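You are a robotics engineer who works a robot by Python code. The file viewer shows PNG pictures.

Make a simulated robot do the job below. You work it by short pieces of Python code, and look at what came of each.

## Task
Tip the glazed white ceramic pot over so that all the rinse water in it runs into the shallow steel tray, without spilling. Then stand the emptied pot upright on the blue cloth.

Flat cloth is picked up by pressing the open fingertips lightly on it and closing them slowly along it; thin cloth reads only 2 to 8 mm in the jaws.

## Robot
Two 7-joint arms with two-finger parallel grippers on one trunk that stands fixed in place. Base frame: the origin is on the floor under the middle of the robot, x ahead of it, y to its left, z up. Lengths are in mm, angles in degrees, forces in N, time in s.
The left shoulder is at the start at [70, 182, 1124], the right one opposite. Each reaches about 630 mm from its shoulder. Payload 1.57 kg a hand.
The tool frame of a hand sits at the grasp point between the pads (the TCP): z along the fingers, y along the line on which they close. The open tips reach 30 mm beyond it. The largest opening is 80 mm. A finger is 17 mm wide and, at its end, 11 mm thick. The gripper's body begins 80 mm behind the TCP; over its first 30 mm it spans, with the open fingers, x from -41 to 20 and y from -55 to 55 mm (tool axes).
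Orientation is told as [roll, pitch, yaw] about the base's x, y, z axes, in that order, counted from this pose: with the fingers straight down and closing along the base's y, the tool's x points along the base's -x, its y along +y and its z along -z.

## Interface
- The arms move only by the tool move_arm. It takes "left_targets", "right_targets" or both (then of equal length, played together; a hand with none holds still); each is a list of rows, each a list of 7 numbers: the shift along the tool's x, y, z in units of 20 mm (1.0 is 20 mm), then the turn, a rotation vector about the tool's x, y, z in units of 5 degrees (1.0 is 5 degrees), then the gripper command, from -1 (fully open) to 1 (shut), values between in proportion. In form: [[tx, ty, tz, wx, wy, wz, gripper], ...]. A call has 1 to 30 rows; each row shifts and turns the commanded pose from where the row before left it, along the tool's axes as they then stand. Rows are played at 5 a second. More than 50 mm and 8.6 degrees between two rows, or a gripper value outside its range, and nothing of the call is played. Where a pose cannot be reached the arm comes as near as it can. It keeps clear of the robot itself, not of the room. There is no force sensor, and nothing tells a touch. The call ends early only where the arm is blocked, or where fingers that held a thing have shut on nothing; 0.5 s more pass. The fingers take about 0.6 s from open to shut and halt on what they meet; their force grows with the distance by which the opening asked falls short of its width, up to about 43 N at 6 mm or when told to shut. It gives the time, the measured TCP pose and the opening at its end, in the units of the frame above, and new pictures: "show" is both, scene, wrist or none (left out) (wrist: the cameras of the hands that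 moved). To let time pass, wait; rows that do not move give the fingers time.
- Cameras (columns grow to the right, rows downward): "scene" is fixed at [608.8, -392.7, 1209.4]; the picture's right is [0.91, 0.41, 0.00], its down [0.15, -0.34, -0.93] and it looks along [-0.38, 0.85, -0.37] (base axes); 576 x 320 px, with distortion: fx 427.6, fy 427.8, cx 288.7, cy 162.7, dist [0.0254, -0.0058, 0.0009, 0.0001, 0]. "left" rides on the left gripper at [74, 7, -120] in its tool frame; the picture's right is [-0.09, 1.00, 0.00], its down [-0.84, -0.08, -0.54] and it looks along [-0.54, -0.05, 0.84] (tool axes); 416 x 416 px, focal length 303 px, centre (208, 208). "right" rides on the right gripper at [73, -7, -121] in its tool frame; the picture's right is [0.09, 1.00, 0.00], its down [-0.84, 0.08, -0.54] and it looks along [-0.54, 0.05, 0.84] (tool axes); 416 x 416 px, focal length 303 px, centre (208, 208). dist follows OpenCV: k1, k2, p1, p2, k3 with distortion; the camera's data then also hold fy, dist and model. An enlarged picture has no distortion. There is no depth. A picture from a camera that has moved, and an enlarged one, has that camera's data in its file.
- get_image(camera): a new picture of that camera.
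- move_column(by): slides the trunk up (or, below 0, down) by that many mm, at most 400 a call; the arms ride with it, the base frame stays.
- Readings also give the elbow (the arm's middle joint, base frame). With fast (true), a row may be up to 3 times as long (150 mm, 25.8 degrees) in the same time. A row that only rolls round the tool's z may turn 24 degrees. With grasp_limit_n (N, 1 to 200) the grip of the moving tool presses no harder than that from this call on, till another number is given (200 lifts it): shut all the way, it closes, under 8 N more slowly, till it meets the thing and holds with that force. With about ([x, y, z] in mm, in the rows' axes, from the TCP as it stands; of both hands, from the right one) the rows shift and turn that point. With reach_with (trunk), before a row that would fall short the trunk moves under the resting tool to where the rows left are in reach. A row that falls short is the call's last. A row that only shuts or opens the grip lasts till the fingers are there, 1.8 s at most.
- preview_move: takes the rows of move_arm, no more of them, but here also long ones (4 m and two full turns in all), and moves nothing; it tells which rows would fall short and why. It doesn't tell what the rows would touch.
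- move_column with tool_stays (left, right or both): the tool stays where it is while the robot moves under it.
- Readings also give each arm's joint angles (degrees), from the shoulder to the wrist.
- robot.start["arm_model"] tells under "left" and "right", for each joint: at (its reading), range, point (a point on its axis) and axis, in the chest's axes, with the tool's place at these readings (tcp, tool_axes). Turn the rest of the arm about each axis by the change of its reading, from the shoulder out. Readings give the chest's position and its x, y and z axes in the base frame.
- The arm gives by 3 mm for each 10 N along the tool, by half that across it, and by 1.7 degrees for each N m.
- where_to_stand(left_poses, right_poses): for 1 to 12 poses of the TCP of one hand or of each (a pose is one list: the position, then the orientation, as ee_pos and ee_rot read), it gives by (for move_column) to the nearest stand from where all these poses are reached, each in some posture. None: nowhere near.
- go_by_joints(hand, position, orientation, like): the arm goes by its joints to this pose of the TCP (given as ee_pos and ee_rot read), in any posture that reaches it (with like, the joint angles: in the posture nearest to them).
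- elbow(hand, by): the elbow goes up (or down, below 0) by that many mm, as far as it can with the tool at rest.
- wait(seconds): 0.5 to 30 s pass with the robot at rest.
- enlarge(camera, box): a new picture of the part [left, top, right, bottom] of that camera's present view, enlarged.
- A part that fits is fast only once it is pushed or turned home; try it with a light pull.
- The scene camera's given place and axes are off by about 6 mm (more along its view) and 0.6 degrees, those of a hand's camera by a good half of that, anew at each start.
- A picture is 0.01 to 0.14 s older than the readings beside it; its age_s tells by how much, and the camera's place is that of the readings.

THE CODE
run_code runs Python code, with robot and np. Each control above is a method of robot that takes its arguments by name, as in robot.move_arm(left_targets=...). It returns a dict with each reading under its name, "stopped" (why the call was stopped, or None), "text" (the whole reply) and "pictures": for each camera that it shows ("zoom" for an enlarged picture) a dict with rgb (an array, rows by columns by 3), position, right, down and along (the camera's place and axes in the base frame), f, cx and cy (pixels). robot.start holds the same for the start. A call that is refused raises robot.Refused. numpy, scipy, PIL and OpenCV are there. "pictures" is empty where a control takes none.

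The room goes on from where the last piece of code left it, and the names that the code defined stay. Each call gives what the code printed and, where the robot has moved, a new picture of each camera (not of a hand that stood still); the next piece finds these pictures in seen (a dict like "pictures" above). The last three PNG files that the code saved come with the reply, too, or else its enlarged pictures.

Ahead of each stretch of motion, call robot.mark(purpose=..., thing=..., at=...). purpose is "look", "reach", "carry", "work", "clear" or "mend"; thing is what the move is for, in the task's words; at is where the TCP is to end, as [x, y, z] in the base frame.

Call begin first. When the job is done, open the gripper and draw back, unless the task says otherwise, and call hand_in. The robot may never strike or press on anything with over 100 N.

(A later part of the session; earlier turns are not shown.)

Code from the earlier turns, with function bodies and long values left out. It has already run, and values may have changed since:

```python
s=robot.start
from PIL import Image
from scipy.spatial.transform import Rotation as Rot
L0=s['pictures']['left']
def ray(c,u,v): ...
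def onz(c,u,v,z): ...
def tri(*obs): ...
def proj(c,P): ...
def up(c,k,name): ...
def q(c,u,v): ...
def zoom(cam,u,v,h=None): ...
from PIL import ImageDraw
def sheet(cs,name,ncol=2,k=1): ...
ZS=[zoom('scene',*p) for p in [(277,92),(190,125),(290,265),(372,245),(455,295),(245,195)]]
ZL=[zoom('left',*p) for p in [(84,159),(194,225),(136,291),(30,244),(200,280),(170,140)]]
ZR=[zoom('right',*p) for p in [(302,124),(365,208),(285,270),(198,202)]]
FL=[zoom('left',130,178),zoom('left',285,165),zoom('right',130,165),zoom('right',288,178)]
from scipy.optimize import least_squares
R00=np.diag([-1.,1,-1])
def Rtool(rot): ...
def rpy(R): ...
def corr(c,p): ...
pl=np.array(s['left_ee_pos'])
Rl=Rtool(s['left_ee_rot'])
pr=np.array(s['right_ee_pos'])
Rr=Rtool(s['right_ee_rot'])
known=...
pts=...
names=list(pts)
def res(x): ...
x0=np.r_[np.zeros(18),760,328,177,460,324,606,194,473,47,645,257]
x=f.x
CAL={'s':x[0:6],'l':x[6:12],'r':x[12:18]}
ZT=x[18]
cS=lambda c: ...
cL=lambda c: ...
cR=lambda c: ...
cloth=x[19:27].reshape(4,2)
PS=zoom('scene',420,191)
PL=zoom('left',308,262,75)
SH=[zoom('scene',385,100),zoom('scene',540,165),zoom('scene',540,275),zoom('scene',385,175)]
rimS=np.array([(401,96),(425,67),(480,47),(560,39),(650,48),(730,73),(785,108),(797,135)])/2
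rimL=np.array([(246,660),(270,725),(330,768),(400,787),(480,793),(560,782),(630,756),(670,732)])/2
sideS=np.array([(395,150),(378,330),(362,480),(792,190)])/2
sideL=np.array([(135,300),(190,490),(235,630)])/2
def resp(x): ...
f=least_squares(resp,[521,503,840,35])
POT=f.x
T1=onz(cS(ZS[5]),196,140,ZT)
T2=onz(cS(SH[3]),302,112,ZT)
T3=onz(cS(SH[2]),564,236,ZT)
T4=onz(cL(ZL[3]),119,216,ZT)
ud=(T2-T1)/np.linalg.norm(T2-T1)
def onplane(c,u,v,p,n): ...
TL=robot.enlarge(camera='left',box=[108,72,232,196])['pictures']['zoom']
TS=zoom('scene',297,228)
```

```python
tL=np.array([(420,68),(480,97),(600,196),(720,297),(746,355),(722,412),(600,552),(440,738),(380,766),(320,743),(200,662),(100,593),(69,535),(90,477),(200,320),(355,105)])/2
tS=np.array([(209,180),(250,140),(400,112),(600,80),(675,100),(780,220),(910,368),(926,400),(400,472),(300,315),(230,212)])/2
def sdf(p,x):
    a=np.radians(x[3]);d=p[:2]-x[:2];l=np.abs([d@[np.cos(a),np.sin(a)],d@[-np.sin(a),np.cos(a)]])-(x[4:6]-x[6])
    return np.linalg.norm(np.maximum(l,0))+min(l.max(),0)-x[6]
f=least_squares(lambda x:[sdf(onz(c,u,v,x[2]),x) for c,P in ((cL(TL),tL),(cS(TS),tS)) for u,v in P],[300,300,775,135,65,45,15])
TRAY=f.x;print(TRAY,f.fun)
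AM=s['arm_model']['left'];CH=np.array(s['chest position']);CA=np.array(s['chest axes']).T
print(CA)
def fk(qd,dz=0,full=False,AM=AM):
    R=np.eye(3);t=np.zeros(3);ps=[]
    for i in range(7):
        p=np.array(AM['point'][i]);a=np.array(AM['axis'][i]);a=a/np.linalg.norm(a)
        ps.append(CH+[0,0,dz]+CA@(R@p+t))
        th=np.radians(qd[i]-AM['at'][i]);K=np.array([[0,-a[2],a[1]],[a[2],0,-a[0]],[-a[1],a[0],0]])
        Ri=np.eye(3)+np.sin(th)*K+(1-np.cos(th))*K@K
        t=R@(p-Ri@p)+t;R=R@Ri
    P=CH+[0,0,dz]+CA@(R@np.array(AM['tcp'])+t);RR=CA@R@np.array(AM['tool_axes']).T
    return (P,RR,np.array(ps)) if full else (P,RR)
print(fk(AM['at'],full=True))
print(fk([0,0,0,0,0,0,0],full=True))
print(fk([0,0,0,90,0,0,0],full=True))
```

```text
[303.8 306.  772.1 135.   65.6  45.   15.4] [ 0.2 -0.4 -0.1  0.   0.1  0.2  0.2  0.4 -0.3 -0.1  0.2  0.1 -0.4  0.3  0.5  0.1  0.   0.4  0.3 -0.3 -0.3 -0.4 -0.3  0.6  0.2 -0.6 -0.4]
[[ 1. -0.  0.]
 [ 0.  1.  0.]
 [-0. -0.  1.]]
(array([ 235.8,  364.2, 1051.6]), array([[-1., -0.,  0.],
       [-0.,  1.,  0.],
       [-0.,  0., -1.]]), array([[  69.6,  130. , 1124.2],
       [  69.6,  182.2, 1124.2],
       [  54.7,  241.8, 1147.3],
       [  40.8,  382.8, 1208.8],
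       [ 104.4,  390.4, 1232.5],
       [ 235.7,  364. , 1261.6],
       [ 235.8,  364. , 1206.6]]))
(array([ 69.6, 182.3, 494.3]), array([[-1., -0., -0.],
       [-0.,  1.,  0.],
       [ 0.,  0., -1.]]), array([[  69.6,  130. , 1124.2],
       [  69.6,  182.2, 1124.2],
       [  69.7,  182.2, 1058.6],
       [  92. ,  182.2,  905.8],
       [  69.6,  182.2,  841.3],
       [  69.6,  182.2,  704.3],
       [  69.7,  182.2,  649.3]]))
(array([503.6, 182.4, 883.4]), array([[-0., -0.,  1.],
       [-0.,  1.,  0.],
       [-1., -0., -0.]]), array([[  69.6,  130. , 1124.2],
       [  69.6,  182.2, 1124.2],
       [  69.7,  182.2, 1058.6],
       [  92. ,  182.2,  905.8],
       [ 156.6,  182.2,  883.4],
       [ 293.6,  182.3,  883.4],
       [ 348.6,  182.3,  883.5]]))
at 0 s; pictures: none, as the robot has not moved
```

```python
def Rside(yaw,al,roll=0):
    y,a=np.radians([yaw,al]);h=np.array([np.cos(y),np.sin(y),0]);Z=np.array([0,0,1.])
    z=h*np.cos(a)-Z*np.sin(a);x=h*np.sin(a)+Z*np.cos(a)
    return np.stack([x,np.cross(z,x),z],1)@Rot.from_euler('z',roll,degrees=True).as_matrix()
LO,HI=np.array(AM['range']).T
def ik(P,R,q0,dz=0,w=0.02,j2=None):
    def r(q):
        p,RR=fk(q,dz)
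        o=np.r_[p-P,300*Rot.from_matrix(RR@R.T).as_rotvec(),w*(q-q0)]
        return o if j2 is None else np.r_[o,q[1]-j2]
    f=least_squares(r,np.clip(q0,LO+1,HI-1),bounds=(LO,HI),max_nfev=60)
    return f.x,np.linalg.norm(f.fun[:6])
rng=np.random.default_rng(0)
al=22
keys={'pre':([517.2-95*.79,505.2-95*.62,835],Rside(38,al)),'grasp':([517.2,505.2,805],Rside(38,al)),'pour45':([270,340,835],Rside(45,al)),'pour25':([280,355,835],Rside(25,al)),'pour25b':([328,257,835],Rside(25,al)),'place':([467,185,806],Rside(0,al))}
for n,(P,R) in keys.items():
    print(n,rpy(R))
    for j2 in (20,40,60):
        sols=[]
        for q0 in ([20,j2,0,80,-60,-50,0],[20,j2,0,80,120,50,100],[20,j2,0,80,120,50,-100],[20,j2,0,80,60,-50,-100]):
            qq,e=ik(np.array(P),R,np.array(q0,float),-70,w=0.001,j2=j2)
            if e<1 and not any(np.abs(qq-a).max()<3 for a in sols): sols.append(qq);print('  ',qq,fk(qq,-70,True)[2][3])
```

```text
pre [   0.   68. -142.]
   [   4.1   20.    21.5  102.7   -7.9  -49.8 -153.8] [105.  264.6 853.8]
   [  -1.5   40.     6.1  102.7   -9.3  -53.2 -125.8] [ 87.5 324.4 887.9]
   [  0.4  60.  -13.2 102.7  -8.5 -56.6 -99.7] [ 92.2 368.8 940.7]
grasp [   0.   68. -142.]
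   [  33.8   20.8   28.4   53.    -7.8  -24.2 -172. ] [197.6 269.8 898.8]
   [  30.7   40.   -12.    52.9  -10.1  -27.7 -123.9] [175.3 319.1 918.9]
pour45 [   0.   68. -135.]
pour25 [   0.   68. -155.]
pour25b [   0.   68. -155.]
place [  0.  68. 180.]
   [  -1.9   20.   -14.3  114.8   -9.7  -44.2 -149.5] [ 84.5 251.7 846.5]
   [   8.8   40.   -35.8  114.8  -17.8  -50.  -118.1] [114.5 312.6 883.4]
   [  8.9  40.  -35.9 114.8 162.1  50.1  62. ] [114.6 312.6 883.4]
at 0 s; pictures: none, as the robot has not moved
```

```python
for j4 in (20,40,100,120,130,144):
    ps=fk([0,0,0,j4,0,0,0],0,True)[2];print(j4,np.linalg.norm(ps[5]-ps[1]))
for dz in (-60,0):
  for yaw in (45,20,0,-20,-45):
    for side in (1,-1):
        y=np.radians(yaw);P=np.r_[TRAY[:2]+side*50*np.array([-np.sin(y),np.cos(y)]),825]
        R=Rside(yaw,22);W=P-210*R[:,2]
        out=[]
        for j2 in (25,45):
            qq,e=ik(P,R,np.array([-40,j2,0,130,-10,-60,-130.]),dz,w=0.001,j2=j2);out+=[qq,round(e,1)]
        print(dz,yaw,side,W,round(np.linalg.norm(W-[69.6,182.2,1124.2+dz])),*out)
```

```text
20 421.3770263928968
40 410.00673946845166
100 304.55430743866924
120 249.2235124436758
130 218.63775038552646
144 173.14407462882517
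-60 45 1 [130.8 203.6 903.7] 173 [ -46.7   25.    -3.   144.   -50.4  -70.1 -102.9] 0.0 [-43.1  45.  -13.9 144.  -48.4 -86.5 -88.6] 0.0
-60 45 -1 [201.5 132.9 903.7] 214 [ -10.2   25.   -32.7  131.6  -52.9  -94.9 -107.7] 0.0 [  13.2   43.7  -60.8  131.7  -36.7 -115.   -86.8] 0.7
-60 20 1 [103.7 286.4 903.7] 194 [ -62.1   25.    25.5  137.5  -23.2  -25.1 -115.9] 0.0 [-66.   38.3  20.4 137.  -40.3 -34.8 -91.9] 6.5
-60 20 -1 [137.9 192.4 903.7] 175 [ -42.6   25.    -7.6  143.5  -42.7  -52.  -118.1] 0.0 [ -36.6   45.   -20.2  143.5  -46.7  -67.5 -100.1] 0.0
-60 0 1 [109.1 356.  903.7] 240 [ -66.    37.5   34.2  125.    41.    -3.2 -172. ] 9.8 [-66.   38.2  36.1 122.5 -79.9   4.6 -49.7] 3.2
-60 0 -1 [109.1 256.  903.7] 181 [ -59.5   25.    16.5  141.6   -3.9  -18.2 -146.7] 0.0 [-65.3  45.   10.5 141.6 -46.2 -28.4 -95.2] 0.0
-60 -20 1 [137.9 419.5 903.7] 295 [-31.5  25.   50.5 103.8 -80.3  62.1 -68. ] 0.0 [-55.6  45.   40.  103.8 -45.9  35.  -85.9] 0.0
-60 -20 -1 [103.7 325.6 903.7] 218 [-60.4  25.   34.9 130.2 -76.1  28.9 -68.8] 0.0 [-66.   35.5  31.4 129.2 -62.7  17.5 -78.1] 5.5
-60 -45 1 [201.5 479.  903.7] 362 [  13.4   25.2   64.3   74.1 -110.4  115.   -86.2] 0.1 [-15.   45.   36.3  74.1 -67.5  82.3 -86.8] 0.0
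-60 -45 -1 [130.8 408.3 903.7] 284 [-37.1  25.   48.8 107.8 -70.8  79.4 -80.3] 0.0 [-60.4  45.   39.8 107.8 -43.8  54.4 -97.5] 0.0
0 45 1 [130.8 203.6 903.7] 230 [-43.2  25.   -9.  126.4 -59.1 -64.5 -88. ] 0.0 [-35.6  45.  -25.9 126.4 -53.1 -83.2 -75. ] 0.0
0 45 -1 [201.5 132.9 903.7] 262 [-11.6  25.  -35.7 115.8 -55.3 -87.  -92.5] 0.0 [  30.8   44.   -90.   115.8  -24.1 -114.7  -59.8] 0.3
0 20 1 [103.7 286.4 903.7] 246 [-54.8  25.   14.7 121.  -54.5 -19.7 -89.3] 0.0 [-58.8  45.    3.7 121.  -63.9 -38.7 -66.6] 0.0
0 20 -1 [137.9 192.4 903.7] 231 [-39.9  25.  -12.7 126.  -57.4 -44.6 -99.9] 0.0 [-30.   45.  -31.5 126.  -56.5 -64.1 -84.5] 0.0
0 0 1 [109.1 356.  903.7] 284 [-49.   25.   29.5 107.9 -65.7  17.4 -80.4] 0.0 [ -58.6   43.    19.2  107.6   38.4   10.9 -172. ] 1.1
0 0 -1 [109.1 256.  903.7] 236 [ -53.    25.     6.9  124.4  -45.6   -9.1 -109.7] 0.0 [-53.3  45.   -5.3 124.4 -70.4 -28.1 -73.8] 0.0
0 -20 1 [137.9 419.5 903.7] 331 [-29.3  25.   41.5  89.  -73.9  57.3 -85.2] 0.0 [ -44.8   45.    24.1   89.   -35.1   36.4 -105.3] 0.0
0 -20 -1 [103.7 325.6 903.7] 265 [-53.3  25.   23.5 114.5 -62.1  27.5 -92.7] 0.0 [ -61.2   45.    12.8  114.4    3.9   15.2 -148.8] 0.0
0 -45 1 [201.5 479.  903.7] 393 [  16.6   25.    68.8   55.4 -123.   110.8 -105.4] 0.0 [  -8.1   45.    23.    55.4  -63.5   80.3 -103.6] 0.0
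0 -45 -1 [130.8 408.3 903.7] 322 [-34.   25.   39.2  93.  -71.   76.2 -95.3] 0.0 [ -48.7   45.    23.5   93.   -42.2   55.1 -110.3] 0.0
at 0 s; pictures: none, as the robot has not moved
```

```python
from scipy.spatial.transform import Slerp
def rows_from(P0,R0_,poses,g):
    rows=[];P=np.array(P0,float);R=R0_
    for i,(P1,R1) in enumerate(poses):
        t=R.T@(np.array(P1)-P)/20;w=np.degrees(Rot.from_matrix(R.T@R1).as_rotvec())/5
        rows.append([*map(float,t),*map(float,w),float(g[i] if np.ndim(g) else g)]);P=np.array(P1,float);R=R1
    return rows
def ease(n,a=0.25,b=0.25):
    t=(np.arange(n)+.5)/n
    v=np.minimum(1,np.minimum(np.sin(np.minimum(t/a,1)*np.pi/2) if a else 1,np.sin(np.minimum((1-t)/b,1)*np.pi/2) if b else 1))*np.ones(n)
    return np.minimum(np.cumsum(v)/v.sum(),1)
def line(P0,R0_,P1,R1,ss):
    sl=Slerp([0,1],Rot.from_matrix([R0_,R1]));return [(np.array(P0)+(np.array(P1)-P0)*u,sl(u).as_matrix()) for u in ss]
AL=22;YG=38;RG=Rside(YG,AL);hG=np.array([np.cos(np.radians(YG)),np.sin(np.radians(YG)),0])
PG=np.r_[POT[:2],ZT+45]-3*RG[:,2]
PRE=PG-100*hG+[0,0,40]
path1=line(pl,Rl,PRE,RG,ease(23,.2,.25));rows1=rows_from(pl,Rl,path1,-1)
print(np.abs(np.linalg.norm(np.array(rows1)[:,3:6],axis=1)).max()*5)
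r=robot.preview_move(left_targets=rows1+rows_from(PRE,RG,line(PRE,RG,PG,RG,ease(6)),-1));print(r)
pp=[list(PRE)+list(rpy(RG)),list(PG)+list(rpy(RG)),[345,275,840]+list(rpy(Rside(28,AL))),[339,271,830]+list(rpy(Rside(28,AL,-100))),[467,185,805]+list(rpy(Rside(5,AL)))]
print(robot.where_to_stand(left_poses=[[float(a) for a in p] for p in pp]))
```

```text
7.723454550705896
{'stopped': None, 'text': 'left hand would fall short: row 18, 19, 20, 21, 22, 24, 25, 26, 27, 28, 29 (row 18: joint 1, 2 at its end (1 is at the shoulder); short by 3.0 mm and 1.0 degrees; the last pose is in reach with the trunk moved by -100.0 mm; with reach_with the robot looks for a place from which the rows are in reach)', 'left hand would fall short': 'row 18, 19, 20, 21, 22, 24, 25, 26, 27, 28, 29 (row 18: joint 1, 2 at its end (1 is at the shoulder); short by 3.0 mm and 1.0 degrees; the last pose is in reach with the trunk moved by -100.0 mm; with reach_with the robot looks for a place from which the rows are in reach)', 'pictures': {}}
{'stopped': None, 'text': 'by: -400.0', 'by': -400.0, 'pictures': {}}
at 0 s; pictures: scene
```

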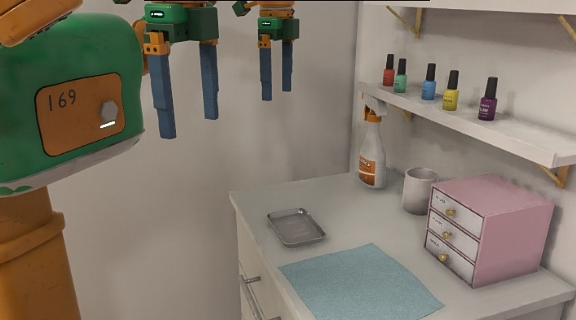

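```python
def wts(poses,dz=0):
    return robot.where_to_stand(left_poses=[[float(a) for a in list(np.array(P)-[0,0,dz])+list(rpy(R))] for P,R in poses])['by']
import time;t0=time.time()
for p in pp: print(np.array(p),robot.where_to_stand(left_poses=[[float(a) for a in p]])['by'],time.time()-t0)
for al in (22,30,38):
    print('grasp',al,[wts([(PG,Rside(YG,al))],dz) for dz in (0,-20,-40,-60,-80)])
```

```text
[ 436.2  442.   844.6    0.    68.  -142. ] 0.0 0.10276508331298828
[ 515.   503.5  804.6    0.    68.  -142. ] -200.0 0.21929335594177246
[ 345.  275.  840.    0.   68. -152.] 0.0 0.32506346702575684
[339.  271.  830.   67.7  -9.3 -58.2] 0.0 0.4326908588409424
[ 467.  185.  805.   -0.   68. -175.] 0.0 0.543067455291748
grasp 22 [-200.0, -200.0, -200.0, -200.0, -100.0]
grasp 30 [-200.0, -200.0, -200.0, -100.0, -100.0]
grasp 38 [-200.0, -200.0, -100.0, -100.0, -100.0]
at 0 s; pictures: scene
```

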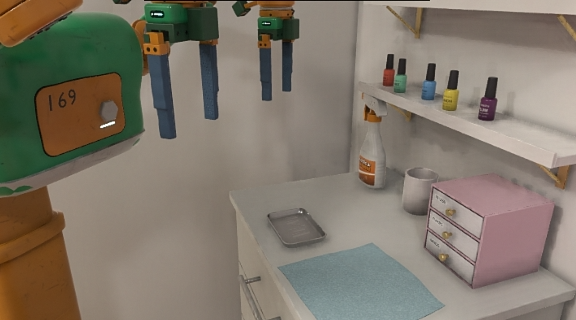

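```python
q00=np.array(s['left_joint angles'])
for dz in (0,-20,-40,-60,-80):
    r=robot.preview_move(left_targets=rows_from(pl,Rl,[(PG-[0,0,dz],RG)],-1));print(dz,r['text'])
dz=-60
qpre,e=ik(PRE,RG,np.array([0,45,0,100,-10,-53,-120.]),dz,w=.001,j2=50);print(qpre,e)
for u in np.linspace(0,1,11):
    P,R,ps=fk(q00+(qpre-q00)*u,dz,True);L=pl+[0,0,dz];d=(PRE-L)/np.linalg.norm(PRE-L)
    print(round(u,1),'tcp',P,'tip',P+30*R[:,2],'cam',P+R@[74,7,-120],'wr',ps[5],'el',ps[3],'off',round(np.linalg.norm(np.cross(P-L,d))),'ud',round((P+30*R[:,2])@ud))
```

```text
0 left hand would fall short: row 1 (row 1: joint 1, 2 at its end (1 is at the shoulder); short by 120.0 mm and 44.0 degrees; the last pose is in reach with the trunk moved by -100.0 mm; with reach_with the robot looks for a place from which the rows are in reach)
-20 left hand would fall short: row 1 (row 1: joint 1, 2 at its end (1 is at the shoulder); short by 103.0 mm and 40.0 degrees; another posture of the arm reaches the last pose; with reach_with the robot looks for a place from which the rows are in reach)
-40 left hand would fall short: row 1 (row 1: joint 1, 2 at its end (1 is at the shoulder); short by 86.0 mm and 34.0 degrees; another posture of the arm reaches the last pose; with reach_with the robot looks for a place from which the rows are in reach)
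-60 left hand would fall short: row 1 (row 1: joint 1, 2 at its end (1 is at the shoulder); short by 70.0 mm and 28.0 degrees; another posture of the arm reaches the last pose; with reach_with the robot looks for a place from which the rows are in reach)
-80 left hand would fall short: row 1 (row 1: joint 1, 2 at its end (1 is at the shoulder); short by 52.0 mm and 22.0 degrees; another posture of the arm reaches the last pose; with reach_with the robot looks for a place from which the rows are in reach)
[  -4.2   50.    -1.5  105.1   -9.8  -56.  -111.9] 5.208868017781211e-06
0.0 tcp [235.9 364.  991.5] tip [235.9 364.1 961.5] cam [ 161.7  370.8 1111.4] wr [ 235.6  363.9 1201.5] el [  40.7  382.8 1148.8] off 2 ud 424
0.1 tcp [271.1 386.3 969.1] tip [273.6 389.3 939.4] cam [ 190.6  398.4 1084.5] wr [ 253.1  365.3 1177.3] el [  57.4  391.1 1130.7] off 8 ud 468
0.2 tcp [305.2 405.  948.5] tip [310.6 410.7 919.6] cam [ 221.6  422.6 1060.9] wr [ 268.   365.4 1151.4] el [  72.   396.9 1110.1] off 15 ud 510
0.3 tcp [337.3 420.1 929.9] tip [345.5 428.1 902.1] cam [ 253.3  441.9 1041.2] wr [ 280.2  364.2 1124.1] el [  83.9  400.1 1087.6] off 20 ud 547
0.4 tcp [366.2 431.7 913.2] tip [377.2 441.7 887.1] cam [ 283.9  454.9 1025.5] wr [ 289.5  361.8 1095.7] el [  93.   400.5 1063.6] off 23 ud 579
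0.5 tcp [391.  440.1 898.3] tip [404.6 451.8 874.3] cam [ 311.6  460.8 1013.2] wr [ 295.8  358.2 1066.7] el [  99.   398.3 1038.8] off 25 ud 605
0.6 tcp [410.8 445.6 885.2] tip [426.8 458.8 863.5] cam [ 335.   459.2 1003.5] wr [ 299.1  353.4 1037.3] el [ 101.7  393.5 1013.6] off 24 ud 626
0.7 tcp [425.3 448.5 873.6] tip [443.3 462.9 854.5] cam [353.1 450.2 994.9] wr [ 299.4  347.3 1007.9] el [101.2 386.  988.8] off 22 ud 641
0.8 tcp [434.2 448.8 863.2] tip [453.8 464.4 846.7] cam [365.5 434.2 985.7] wr [296.7 340.1 978.8] el [ 97.6 376.  964.9] off 17 ud 649
0.9 tcp [437.7 446.7 853.7] tip [458.6 463.2 839.8] cam [372.5 412.  974. ] wr [291.  331.7 950.5] el [ 90.9 363.7 942.5] off 10 ud 652
1.0 tcp [436.2 442.  844.6] tip [458.1 459.1 833.3] cam [374.6 385.  958.1] wr [282.6 322.2 923.2] el [ 81.6 349.1 922.1] off 0 ud 649
at 0 s; pictures: scene
```

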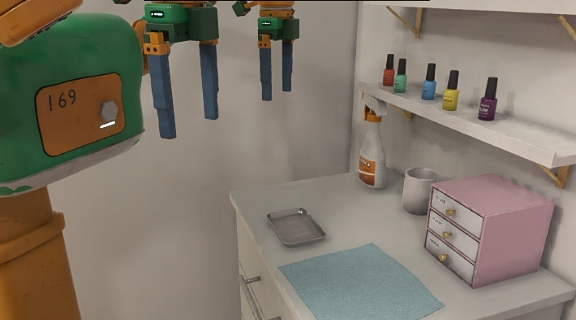

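```python
def ok(P,R,dz):
    t=robot.preview_move(left_targets=rows_from(pl,Rl,[(np.array(P,float)-[0,0,dz],R)],-1))['text']
    return 'Y' if ('another posture' in t or 'fall short' not in t) else 'n'
for dz in (-40,-55,-70):
    for yaw in (38,28,18):
        print(dz,yaw,[(ok(P,Rside(yaw,AL,ro),dz),wts([(P,Rside(yaw,AL,ro))],dz)) for P,ro in (([365,300,840],0),([345,275,840],-30),([339,271,825],-75),([335,275,835],-125))])
```

```text
-40 38 [('Y', 0.0), ('Y', 0.0), ('Y', 0.0), ('Y', 0.0)]
-40 28 [('Y', 0.0), ('Y', 0.0), ('Y', 0.0), ('Y', 0.0)]
-40 18 [('Y', 0.0), ('Y', 0.0), ('Y', 0.0), ('Y', 0.0)]
-55 38 [('Y', 0.0), ('Y', 0.0), ('Y', 0.0), ('Y', 0.0)]
-55 28 [('Y', 0.0), ('Y', 0.0), ('Y', 0.0), ('Y', 0.0)]
-55 18 [('Y', 0.0), ('Y', 0.0), ('Y', 0.0), ('Y', 0.0)]
-70 38 [('Y', 0.0), ('Y', 0.0), ('Y', 0.0), ('Y', 0.0)]
-70 28 [('Y', 0.0), ('n', 100.0), ('Y', 0.0), ('n', 100.0)]
-70 18 [('Y', 0.0), ('n', 100.0), ('Y', 0.0), ('n', 100.0)]
at 0 s; pictures: scene
```

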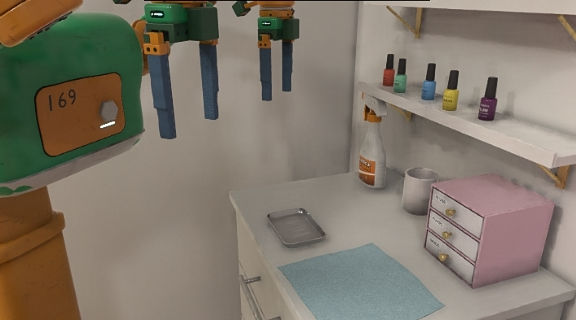

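```python
DZ=-42
qpre,e=ik(PRE,RG,np.array([0,45,0,100,-10,-53,-120.]),DZ,w=.001,j2=46);print(qpre,e)
fl=lambda a:[float(v) for v in a]
robot.mark(purpose='reach',thing='glazed white ceramic pot',at=fl(PG))
r=robot.move_column(by=DZ);print(r['text'])
r=robot.go_by_joints(hand='left',position=fl(PRE),orientation=fl(rpy(RG)),like=fl(qpre));print(r['text']);last=r
```

```text
[  -4.3   46.    -1.4  101.6  -13.5  -52.4 -112.2] 6.17468921849285e-06
t: 1.1
left_ee_pos: [238.2, 365.0, 1007.0]
left_ee_rot: [-0.1, 0.1, 0.1]
left_opening: 80.1
left_joint angles: [32.8, 114.8, -13.8, 108.5, 117.0, -102.4, 11.5]
left_elbow: [40.8, 383.9, 1166.9]
right_ee_pos: [275.7, 37.0, 1039.1]
right_ee_rot: [0.1, 0.2, 0.0]
right_opening: 80.2
right_joint angles: [113.4, -1.7, -70.7, 84.3, -67.2, 109.2, -86.1]
right_elbow: [268.3, -152.5, 1175.4]
trunk travel left (down, up): [-719.0, 221.0]
chest position: [1.7, 1.3, 1081.7]
chest axes: [[1.0, -0.0001, -0.0015], [0.0001, 1.0, -0.002], [0.0015, 0.002, 1.0]]
t: 4.3
left_ee_pos: [435.7, 443.7, 844.2]
left_ee_rot: [0.1, 68.0, -141.8]
left_opening: 80.1
left_joint angles: [-5.0, 48.2, -2.6, 102.9, -13.3, -53.8, -109.6]
left_elbow: [76.8, 342.9, 934.5]
right_ee_pos: [276.0, 37.1, 1038.7]
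right_ee_rot: [0.1, 0.2, 0.0]
right_opening: 80.2
right_joint angles: [113.4, -1.7, -70.7, 84.3, -67.2, 109.2, -86.0]
right_elbow: [268.3, -152.5, 1175.4]
trunk travel left (down, up): [-719.0, 221.0]
chest position: [1.9, 1.8, 1080.9]
chest axes: [[1.0, 0.0, -0.0021], [0.0, 1.0, -0.0019], [0.0021, 0.0019, 1.0]]
at 4 s; pictures: scene, right, left
```

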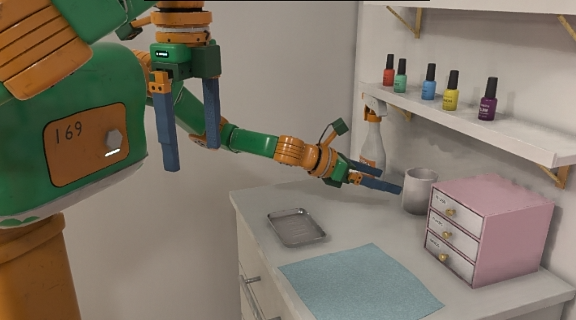

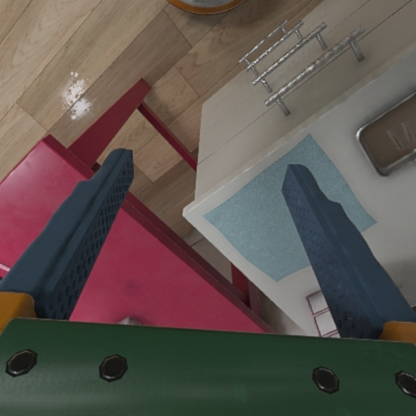

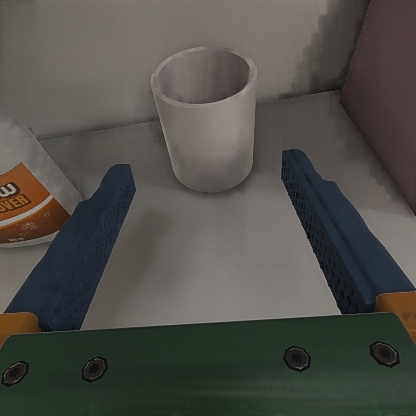

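```python
P2=robot.enlarge(camera='left',box=[120,35,290,205])['pictures']['zoom']
def circ(c,r,n=48,R=np.eye(3)): 
    a=np.linspace(0,2*np.pi,n,endpoint=False);return np.array(c)+(np.stack([np.cos(a),np.sin(a),0*a],1)*r)@R.T
def overlay(c,sets,name,k=2):
    im=Image.fromarray(c['rgb']);im=im.resize((im.width*k,im.height*k),Image.LANCZOS);d=ImageDraw.Draw(im)
    for P,col in sets:
        for u,v in proj(c,P)*k: d.ellipse([u-1.5,v-1.5,u+1.5,v+1.5],fill=col)
    im.save(name)
overlay(cL(P2),[(circ(POT[:3],POT[3]),'red'),(circ([*POT[:2],ZT],32.5),'lime')],'p2.png')
H2=robot.enlarge(camera='scene',box=[265,105,455,211])['pictures']['zoom'];sheet([H2],'h2.png',1,2)
```

```text
at 4 s; pictures: p2.png, h2.png
```

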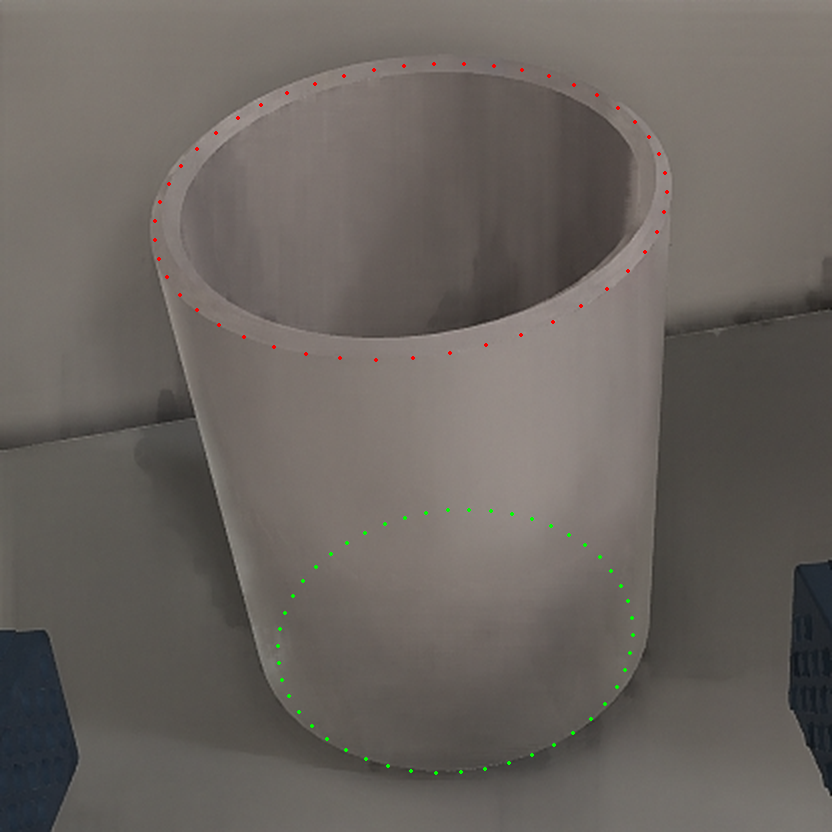

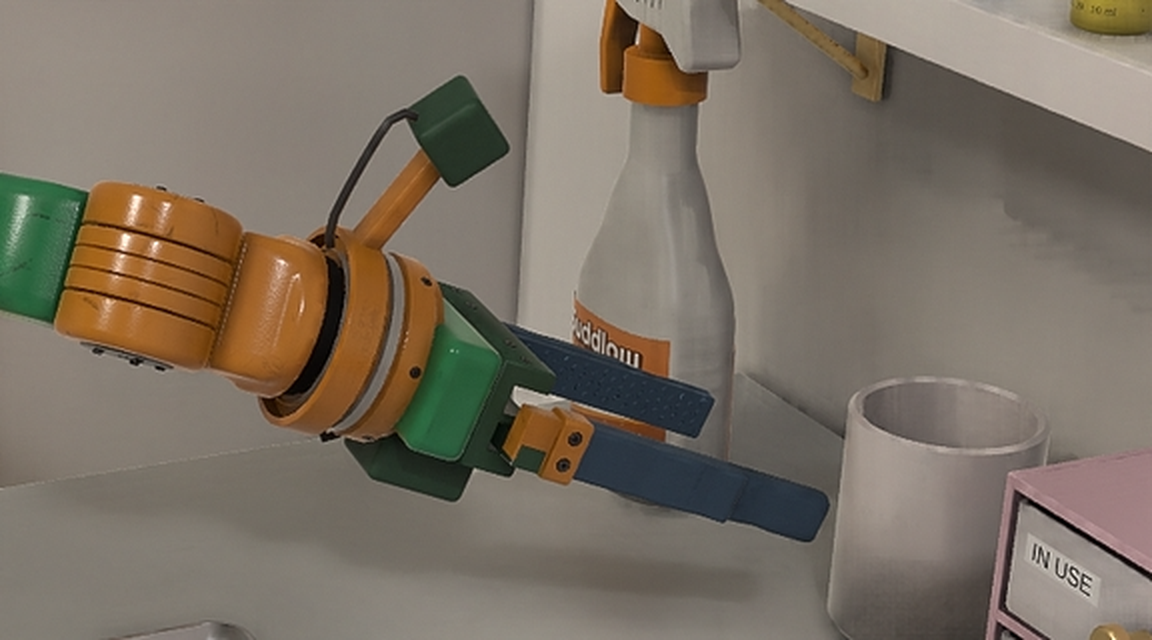

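```python
rim2=np.array([(151,225),(175,160),(240,105),(330,68),(440,55),(540,65),(620,100),(672,180),(245,339),(376,358),(520,335)])/2
side2=np.array([(167,310),(196,418),(240,590),(666,335),(651,600)])/2
def resp2(x):
    out=list(np.array(resp(x))*.5);c=cL(P2)
    for u,v in rim2: out.append(np.linalg.norm(onz(c,u,v,x[2])[:2]-x[:2])-x[3])
    for u,v in side2:
        o,d=ray(c,u,v);n=np.array([-d[1],d[0]]);n/=np.linalg.norm(n);out.append(abs(n@(x[:2]-o[:2]))-x[3])
    return out
POT=least_squares(resp2,POT).x;print(POT)
PG=np.r_[POT[:2],ZT+44]-3*RG[:,2]
def cur(r): return np.array(r['left_ee_pos']),Rtool(r['left_ee_rot'])
P,R=cur(last);P=(P+PRE)/2
ss=ease(9,.25,.5);poses=[(PRE+(PG-PRE)*u,RG) for u in ss]
rows=rows_from(P,R,poses,-1)
pv=robot.preview_move(left_targets=rows);print(pv['text'])
if 'fall short' not in pv['text'] or 'no row' in pv['text'].lower():
    last=robot.move_arm(left_targets=rows);print(last['text'],PG)
```

```text
[517.5 505.7 844.5  35.5]
every row is in reach
t: 6.4
left_ee_pos: [515.7, 501.7, 803.3]
left_ee_rot: [0.0, 67.7, -142.2]
left_opening: 80.1
left_joint angles: [30.5, 38.5, -15.2, 47.1, -19.1, -22.9, -112.9]
left_elbow: [179.0, 312.5, 940.3]
right_ee_pos: [276.0, 37.1, 1038.7]
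right_ee_rot: [0.1, 0.2, 0.0]
right_opening: 80.2
right_joint angles: [113.4, -1.7, -70.6, 84.5, -67.2, 109.2, -85.8]
right_elbow: [268.3, -152.5, 1175.4]
left joints allow a turn about the tool's z of: [140.0, -360.0]
trunk travel left (down, up): [-719.0, 221.0]
chest position: [2.7, 1.7, 1081.3]
chest axes: [[1.0, 0.0, -0.0026], [0.0, 1.0, -0.002], [0.0026, 0.002, 1.0]] [515.4 504.  803.6]
at 6 s; pictures: scene, left
```

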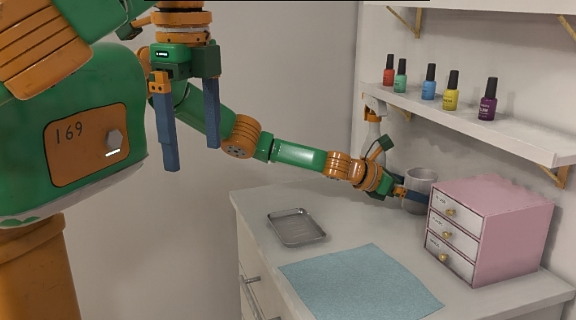

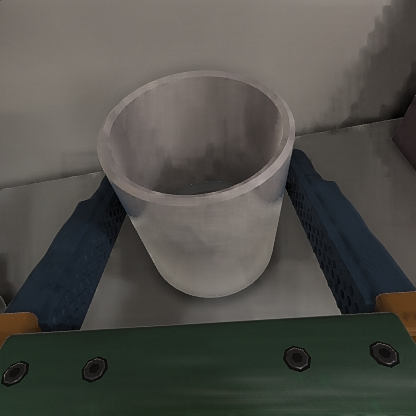

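```python
P3=robot.enlarge(camera='left',box=[80,62,320,302])['pictures']['zoom']
overlay(cL(P3),[(circ(POT[:3],POT[3]),'red'),(circ([*POT[:2],ZT],32.5)[20:38],'lime')],'p3.png')
P3b=robot.enlarge(camera='left',box=[150,135,250,235])['pictures']['zoom']
b=dict(P3b);b['rgb']=np.clip(P3b['rgb'].astype(float)*2,0,255).astype(np.uint8)
overlay(cL(b),[(circ([*POT[:2],ZT+h],31.5)[5:7],col) for h,col in ((10,'red'),(15,'lime'),(20,'cyan'),(25,'yellow'))],'p3b.png')
```

```text
at 6 s; pictures: p3.png, p3b.png
```

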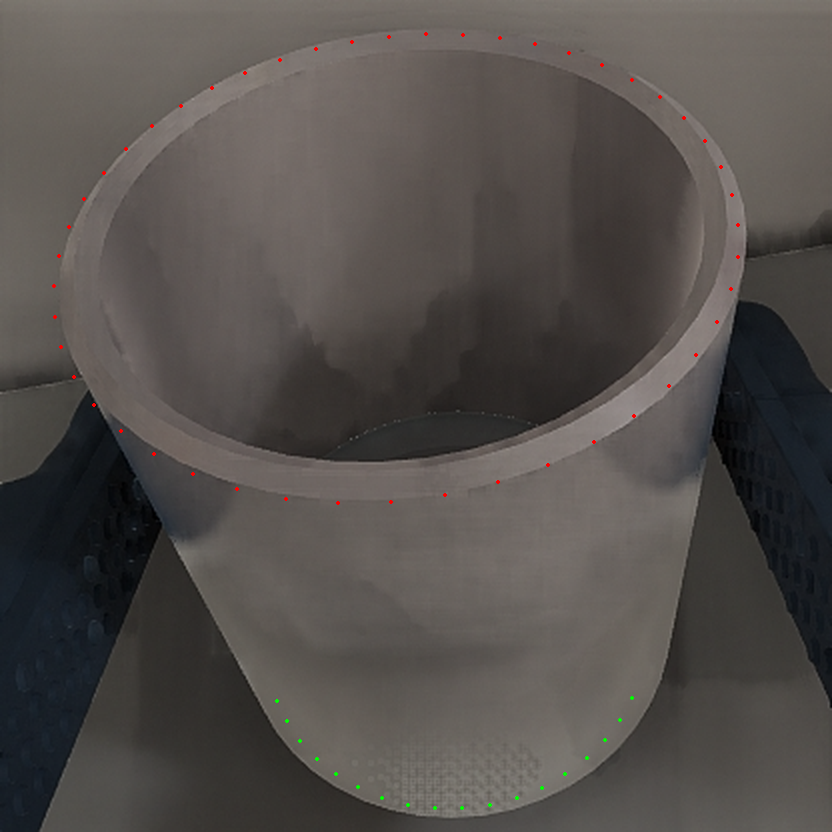

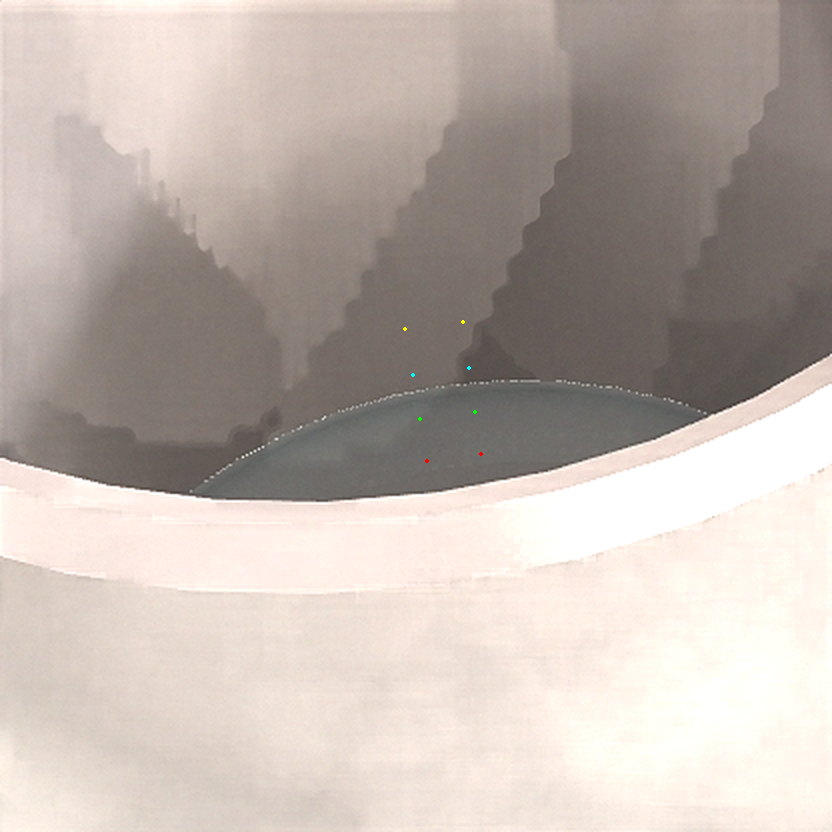

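```python
last=robot.move_arm(left_targets=[[0,-0.06,0,0,0,0,1],[0,0,0,0,0,0,1]],grasp_limit_n=28);print(last['text'])
```

```text
t: 7.8
left_ee_pos: [514.3, 504.0, 803.0]
left_ee_rot: [-0.1, 67.7, -142.2]
left_opening: 69.5
left_joint angles: [30.3, 38.8, -15.4, 47.1, -18.6, -22.8, -113.1]
left_elbow: [175.0, 315.8, 944.2]
right_ee_pos: [276.1, 37.0, 1038.7]
right_ee_rot: [0.1, 0.2, 0.0]
right_opening: 80.2
right_joint angles: [113.4, -1.7, -70.6, 84.5, -67.2, 109.2, -85.9]
right_elbow: [268.3, -152.5, 1175.4]
left joints allow a turn about the tool's z of: [140.0, -360.0]
trunk travel left (down, up): [-719.0, 221.0]
chest position: [2.7, 1.6, 1081.3]
chest axes: [[1.0, 0.0, -0.0026], [0.0, 1.0, -0.0019], [0.0026, 0.0019, 1.0]]
at 8 s; pictures: scene, left
```

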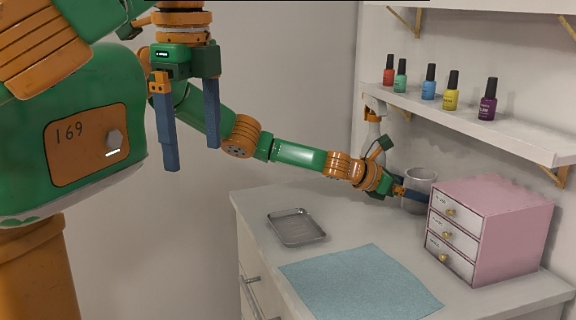

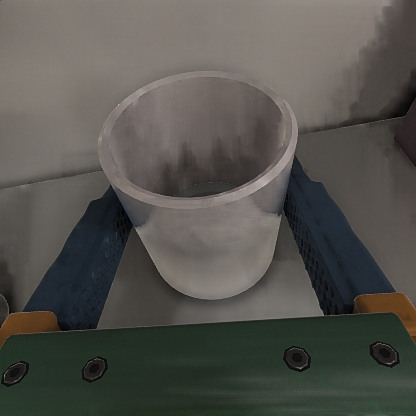

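```python
Pg,Rg=cur(last);G_img=seen['left']
G4=robot.enlarge(camera='left',box=[80,62,320,302])['pictures']['zoom']
AX=Rg.T@[0,0,1.];RIM=Rg.T@(POT[:3]+[0,0,.3]-Pg);RIM[1]=0;HP=POT[2]+.3-ZT;BOT=RIM-HP*AX;print(AX*100,RIM,BOT,HP)
e1=np.array([0,1.,0]);e2=np.cross(AX,e1);RP=np.stack([e1,e2,AX],1)
potpts=np.vstack([circ(BOT+AX*h,35.5,60,RP) for h in np.linspace(0,HP,30)])
def boxp(x,y,z,n=(4,4,24)): return np.array([[a,b,c] for a in np.linspace(*x,n[0]) for b in np.linspace(*y,n[1]) for c in np.linspace(*z,n[2])])
handpts=np.vstack([boxp((-9,9),(sg*35,sg*47),(-5,30)) for sg in(1,-1)]+[boxp((-11,11),(sg*35,sg*52),(-80,-5)) for sg in(1,-1)]+[boxp((-41,20),(-55,55),(-125,-80),(8,12,8)),boxp((60,105),(-12,26),(-150,-108),(4,4,4))]+[circ([0,0,z],45,16) for z in np.linspace(-230,-125,8)])
def sdfv(Q):
    a=np.radians(TRAY[3]);d=Q[:,:2]-TRAY[:2];l=np.abs(np.stack([d@[np.cos(a),np.sin(a)],d@[-np.sin(a),np.cos(a)]],1))-(TRAY[4:6]-TRAY[6])
    return np.linalg.norm(np.maximum(l,0),axis=1)+np.minimum(l.max(1),0)-TRAY[6]
def clear(P,R,pts):
    Q=P+pts@R.T;d=sdfv(Q);h=np.where(Q@ud>335,ZT,0);h=np.where(d<6,TRAY[2],h);h=np.where(d<-10,ZT+9,h)
    return (Q[:,2]-h).min()
def lip_t(R):
    a=R@AX;dn=np.array([0,0,-1.])+a*a[2];dn/=np.linalg.norm(dn);return RIM+R.T@dn*35.5
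def tilt(R): a=R@AX;return np.degrees(np.arccos(a[2])),np.degrees(np.arctan2(a[1],a[0]))
def phi(th): return np.degrees(np.arccos((np.cos(np.radians(th))-np.sin(np.radians(AL))**2)/np.cos(np.radians(AL))**2))
ul=np.array([-ud[1],ud[0],0]);YP=30
def pourpose(th,zl,off=-5):
    R=Rside(YP,AL,-phi(th));L=np.r_[TRAY[:2],zl]+off*ul+2*ud
    return L-R@lip_t(R),R
qq=np.array([-30,35,-20,130,-50,-60,-80.])
for th in (30,45,55,60,65,70,75,80,85,90,95,100,110,115):
    P,R=pourpose(th,800);qq,e=ik(P,R,qq,DZ,w=.001,j2=35)
    print(th,np.array(tilt(R)),P,round(clear(P,R,potpts),1),round(clear(P,R,handpts),1),qq,round(e,1))
```

```text
[ 92.5  -0.1 -37.9] [ 40.    0.  -12.5] [-39.9   0.1  20.2] 86.31494449893694
30 [ 30.  126.8] [337.  260.1 781.8] -43.4 -27.3 [-20.4  35.  -34.2 121.9 -54.2 -73.3 -58.4] 0.0
45 [ 45.  130.1] [341.5 259.4 796. ] -33.1 -21.0 [-19.8  35.  -32.9 125.5 -52.  -74.7 -46.1] 0.0
55 [ 55.  132.5] [343.3 260.9 805.7] -18.2 -14.8 [-20.1  35.  -31.3 128.  -50.5 -75.2 -37.8] 0.0
60 [ 60.  133.8] [343.9 262.2 810.5] -9.3 -11.2 [-20.4  35.  -30.2 129.3 -49.7 -75.3 -33.6] 0.0
65 [ 65.  135.2] [344.1 263.9 815.3] -2.3 -8.4 [-20.9  35.  -29.  130.7 -48.9 -75.3 -29.4] 0.0
70 [ 70.  136.8] [344.1 265.9 820. ] 4.4 -7.7 [-21.5  35.  -27.7 132.  -48.1 -75.2 -25.1] 0.0
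75 [ 74.9 138.4] [343.7 268.2 824.5] 10.1 -3.2 [-22.3  35.  -26.2 133.3 -47.3 -75.1 -20.7] 0.0
80 [ 79.9 140.1] [343.1 270.8 828.8] 16.5 1.6 [-23.1  35.  -24.7 134.6 -46.5 -74.8 -16.2] 0.0
85 [ 84.9 142. ] [342.  273.6 833. ] 22.1 6.3 [-24.2  35.  -23.  135.9 -45.6 -74.5 -11.6] 0.0
90 [ 89.9 144.1] [340.7 276.7 836.9] 27.8 11.0 [-25.3  35.  -21.2 137.2 -44.8 -74.   -6.7] 0.0
95 [ 94.9 146.4] [339.  279.9 840.5] 32.5 15.9 [-26.6  35.  -19.4 138.4 -44.  -73.5  -1.7] 0.0
100 [ 99.9 149.1] [336.9 283.3 843.8] 32.6 18.9 [-28.1  35.  -17.5 139.6 -43.2 -72.8   3.6] 0.0
110 [109.9 155.5] [331.7 290.2 849.5] 32.6 28.5 [-31.4  35.  -13.6 141.8 -41.8 -71.3  15.2] 0.0
115 [114.8 159.6] [328.4 293.6 851.8] 32.6 33.7 [-33.3  35.  -11.7 142.8 -41.3 -70.4  21.7] 0.0
at 8 s; pictures: 148_zoom.png
```

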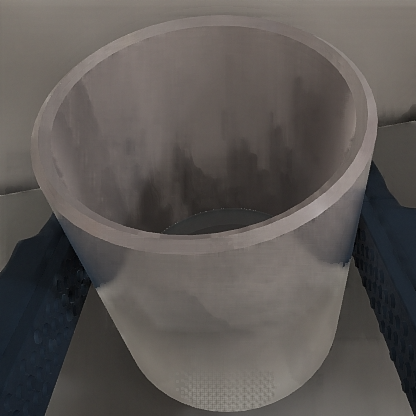

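```python
from scipy.optimize import brentq
YP=27;AP=10
def Rpour(th):
    ph=brentq(lambda p:tilt(Rside(YP,AP,-p))[0]-th,0,179);return Rside(YP,AP,-ph),ph
def pourpose(th,zl,off=-3):
    R,_=Rpour(th);L=np.r_[TRAY[:2],zl]+off*ul
    return L-R@lip_t(R),R
for th in (30,45,55,60,65,70,75,80,85,90,95,100,110,115):
    P,R=pourpose(th,800);qq,e=ik(P,R,qq,DZ,w=.001,j2=35)
    print(th,np.array(tilt(R)),P,round(clear(P,R,potpts),1),round(clear(P,R,handpts),1),qq,round(e,1))
ZL_=lambda th:float(np.interp(th,[50,55,60,65,70,75,80,85,90,100,115],[836,829,821,814,808,803,800,797,795,792,790]))
P55,R55=pourpose(55,ZL_(55));ph55=Rpour(55)[1]
def sm(u): u=np.clip(u,0,1);return u*u*(3-2*u)
n=24;ss=ease(n,.3,.35);carry=[]
B=[Pg,Pg-25*hG+[0,0,45],P55+60*ud+[0,0,12],P55]
for i,u in enumerate(ss):
    t=(i+1)/n
    P=(1-u)**3*B[0]+3*u*(1-u)**2*B[1]+3*u*u*(1-u)*B[2]+u**3*B[3]
    R=Rside(37.9+(YP-37.9)*sm((t-.15)/.7),22.3+(AP-22.3)*sm((t-.4)/.6),-ph55*sm((t-.48)/.52))
    carry.append((P,R));cam=P+R@[100,7,-125]
    print(i,P,round(tilt(R)[0]),round(clear(P,R,potpts)),round(clear(P,R,handpts)),'cam',round(cam@ud),round(cam[2]),'ul',round(P@ul),'ud',round(P@ud))
rowsC=rows_from(Pg,Rg,carry,1);print(np.linalg.norm(np.array(rowsC)[:,3:6],axis=1).max()*5)
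print(robot.preview_move(left_targets=rows_from(Pg,Rg,carry+[pourpose(t,ZL_(t)) for t in (65,75,85,95,105,115)],1))['text'])
```

```text
30 [ 30.  144.7] [345.3 271.9 781. ] -42.6 -26.2 [-21.   35.  -35.1 109.2 -72.6 -66.9 -45.6] 0.0
45 [ 45.  138.6] [344.3 265.3 795.2] -33.1 -16.6 [-21.8  35.  -34.8 114.  -71.3 -68.3 -33.3] 0.0
55 [ 55.  137.3] [343.5 264.3 804.9] -19.9 -11.1 [-23.1  35.  -33.4 117.3 -70.5 -68.3 -25.2] 0.0
60 [ 60.  137.1] [342.9 264.5 809.8] -10.8 -7.8 [-23.9  35.  -32.5 118.9 -70.1 -68.1 -21. ] 0.0
65 [ 65.  137.1] [342.2 265.2 814.6] -3.5 -4.2 [-24.8  35.  -31.4 120.5 -69.7 -67.8 -16.9] 0.0
70 [ 70.  137.2] [341.3 266.3 819.2] 3.5 -4.9 [-25.8  35.  -30.3 122.1 -69.3 -67.4 -12.6] 0.0
75 [ 75.  137.6] [340.1 267.8 823.7] 10.2 -0.7 [-26.9  35.  -29.  123.6 -69.  -66.9  -8.3] 0.0
80 [ 80.  138.1] [338.8 269.6 828.1] 16.0 3.8 [-28.1  35.  -27.6 125.1 -68.6 -66.4  -3.8] 0.0
85 [ 85.  138.8] [337.2 271.7 832.2] 22.0 8.4 [-29.4  35.  -26.1 126.6 -68.2 -65.7   0.8] 0.0
90 [ 90.  139.7] [335.5 274.1 836.1] 27.9 12.9 [-30.8  35.  -24.5 128.  -67.8 -65.    5.5] 0.0
95 [ 95.  140.7] [333.5 276.8 839.8] 32.6 17.3 [-32.3  35.  -22.9 129.3 -67.5 -64.3  10.5] 0.0
100 [100. 142.] [331.2 279.7 843.1] 32.6 21.9 [-33.9  35.  -21.2 130.6 -67.2 -63.5  15.6] 0.0
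110 [110.  145.3] [325.9 285.9 848.8] 32.6 30.8 [-37.3  35.  -17.8 132.8 -66.8 -61.7  26.7] 0.0
115 [115.  147.5] [322.9 289.1 851.1] 32.6 34.2 [-39.1  35.  -16.1 133.7 -66.7 -60.8  32.6] 0.0
0 [513.9 503.7 803.8] 0 1 26 cam 642 944 ul -4 ud 720
1 [512.8 502.6 806.1] 0 3 28 cam 640 946 ul -4 ud 718
2 [510.6 500.3 809.6] 0 7 31 cam 637 950 ul -4 ud 715
3 [507.  496.1 814. ] 0 11 36 cam 631 954 ul -4 ud 709
4 [501.9 489.5 818.7] 0 16 41 cam 623 959 ul -6 ud 701
5 [495.2 480.2 823.4] 0 20 45 cam 612 963 ul -7 ud 690
6 [487.  468.5 827.7] 0 25 50 cam 598 968 ul -10 ud 676
7 [477.8 455.  831.4] 0 28 53 cam 582 971 ul -13 ud 660
8 [467.9 440.2 834.5] 0 31 56 cam 564 974 ul -17 ud 642
9 [457.4 424.3 836.9] 0 34 59 cam 546 977 ul -21 ud 624
10 [446.3 407.6 838.8] 0 36 61 cam 526 978 ul -25 ud 604
11 [435.  390.4 840.1] 1 37 62 cam 504 979 ul -29 ud 584
12 [423.5 373.1 840.9] 3 36 58 cam 483 979 ul -33 ud 563
13 [411.9 355.9 841.3] 6 35 52 cam 462 978 ul -37 ud 543
14 [400.5 339.1 841.2] 11 33 51 cam 442 975 ul -41 ud 523
15 [389.4 323.1 840.8] 16 19 44 cam 423 971 ul -45 ud 504
16 [378.8 308.2 840. ] 23 14 36 cam 405 965 ul -48 ud 486
17 [369.3 295.3 838.9] 29 11 26 cam 389 958 ul -50 ud 470
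18 [361.2 284.7 837.7] 36 10 26 cam 376 949 ul -52 ud 457
19 [354.6 276.6 836.5] 42 8 21 cam 365 940 ul -53 ud 447
20 [349.6 270.8 835.5] 47 7 17 cam 357 931 ul -54 ud 439
21 [346.2 267.  834.6] 51 7 20 cam 351 923 ul -54 ud 434
22 [344.2 265.  834.1] 54 9 18 cam 348 918 ul -54 ud 431
23 [343.5 264.3 833.9] 55 9 18 cam 347 916 ul -54 ud 430
6.7125762367765525
every row is in reach
at 8 s; pictures: scene
```

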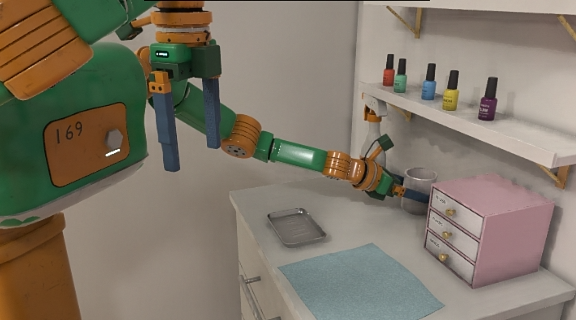

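```python
ZL_=lambda th:float(np.interp(th,[55,60,65,70,75,80,85,90,100,115],[837,828,820,813,807.5,803,799,796,792,790]))
P55,R55=pourpose(55,ZL_(55));carry=[]
B=[Pg,Pg-25*hG+[0,0,45],P55+60*ud+[0,0,12],P55]
for i,u in enumerate(ss):
    t=(i+1)/n
    P=(1-u)**3*B[0]+3*u*(1-u)**2*B[1]+3*u*u*(1-u)*B[2]+u**3*B[3]
    R=Rside(37.9+(YP-37.9)*sm((t-.15)/.7),22.3+(AP-22.3)*sm((t-.4)/.6),-ph55*sm((t-.48)/.52))
    carry.append((P,R))
robot.mark(purpose='carry',thing='glazed white ceramic pot',at=fl(P55))
last=robot.move_arm(left_targets=rows_from(Pg,Rg,carry,1));print(last['text'],P55,rpy(R55))
P,R=cur(last);print(tilt(R),P+R@lip_t(R))
A=robot.get_image(camera='left')['pictures']['left']
def traypts():
    a=np.radians(TRAY[3]);u=np.array([np.cos(a),np.sin(a),0]);v=np.array([-np.sin(a),np.cos(a),0]);c=TRAY[:3]
    return np.array([c+u*i+v*sg*TRAY[5] for sg in(1,-1) for i in np.linspace(-50,50,11)]+[c+u*sg*TRAY[4]+v*i for sg in(1,-1) for i in np.linspace(-30,30,7)]+[c-[0,0,12]])
overlay(cL(A),[(P+circ(RIM,35.5,48,RP)@R.T,'red'),(traypts(),'lime')],'a.png')
Z=robot.enlarge(camera='scene',box=[220,160,400,260])['pictures']['zoom']
overlay(cS(Z),[(P+circ(BOT,33,48,RP)@R.T,'red'),(traypts(),'lime')],'z.png')
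```

```text
t: 13.2
left_ee_pos: [344.3, 263.4, 842.3]
left_ee_rot: [78.5, 33.4, -69.4]
left_opening: 69.5
left_joint angles: [-36.7, 5.8, -7.3, 128.5, -72.1, -37.7, -49.0]
left_elbow: [-42.5, 200.3, 894.4]
right_ee_pos: [275.3, 36.1, 1039.7]
right_ee_rot: [0.1, 0.2, 0.0]
right_opening: 80.2
right_joint angles: [113.3, -2.0, -70.8, 84.0, -67.3, 109.1, -86.2]
right_elbow: [265.2, -150.8, 1176.9]
left joints allow a turn about the tool's z of: [140.0, -60.0]
trunk travel left (down, up): [-719.0, 221.0]
chest position: [1.8, 1.0, 1082.7]
chest axes: [[1.0, 0.0, -0.0017], [0.0, 1.0, -0.0013], [0.0017, 0.0013, 1.0]] [343.5 264.3 841.9] [ 78.   33.3 -69.7]
(np.float64(55.115384306416715), np.float64(137.56543835881396)) [306.6 302.7 837.3]
at 13 s; pictures: scene, left, a.png, z.png
```

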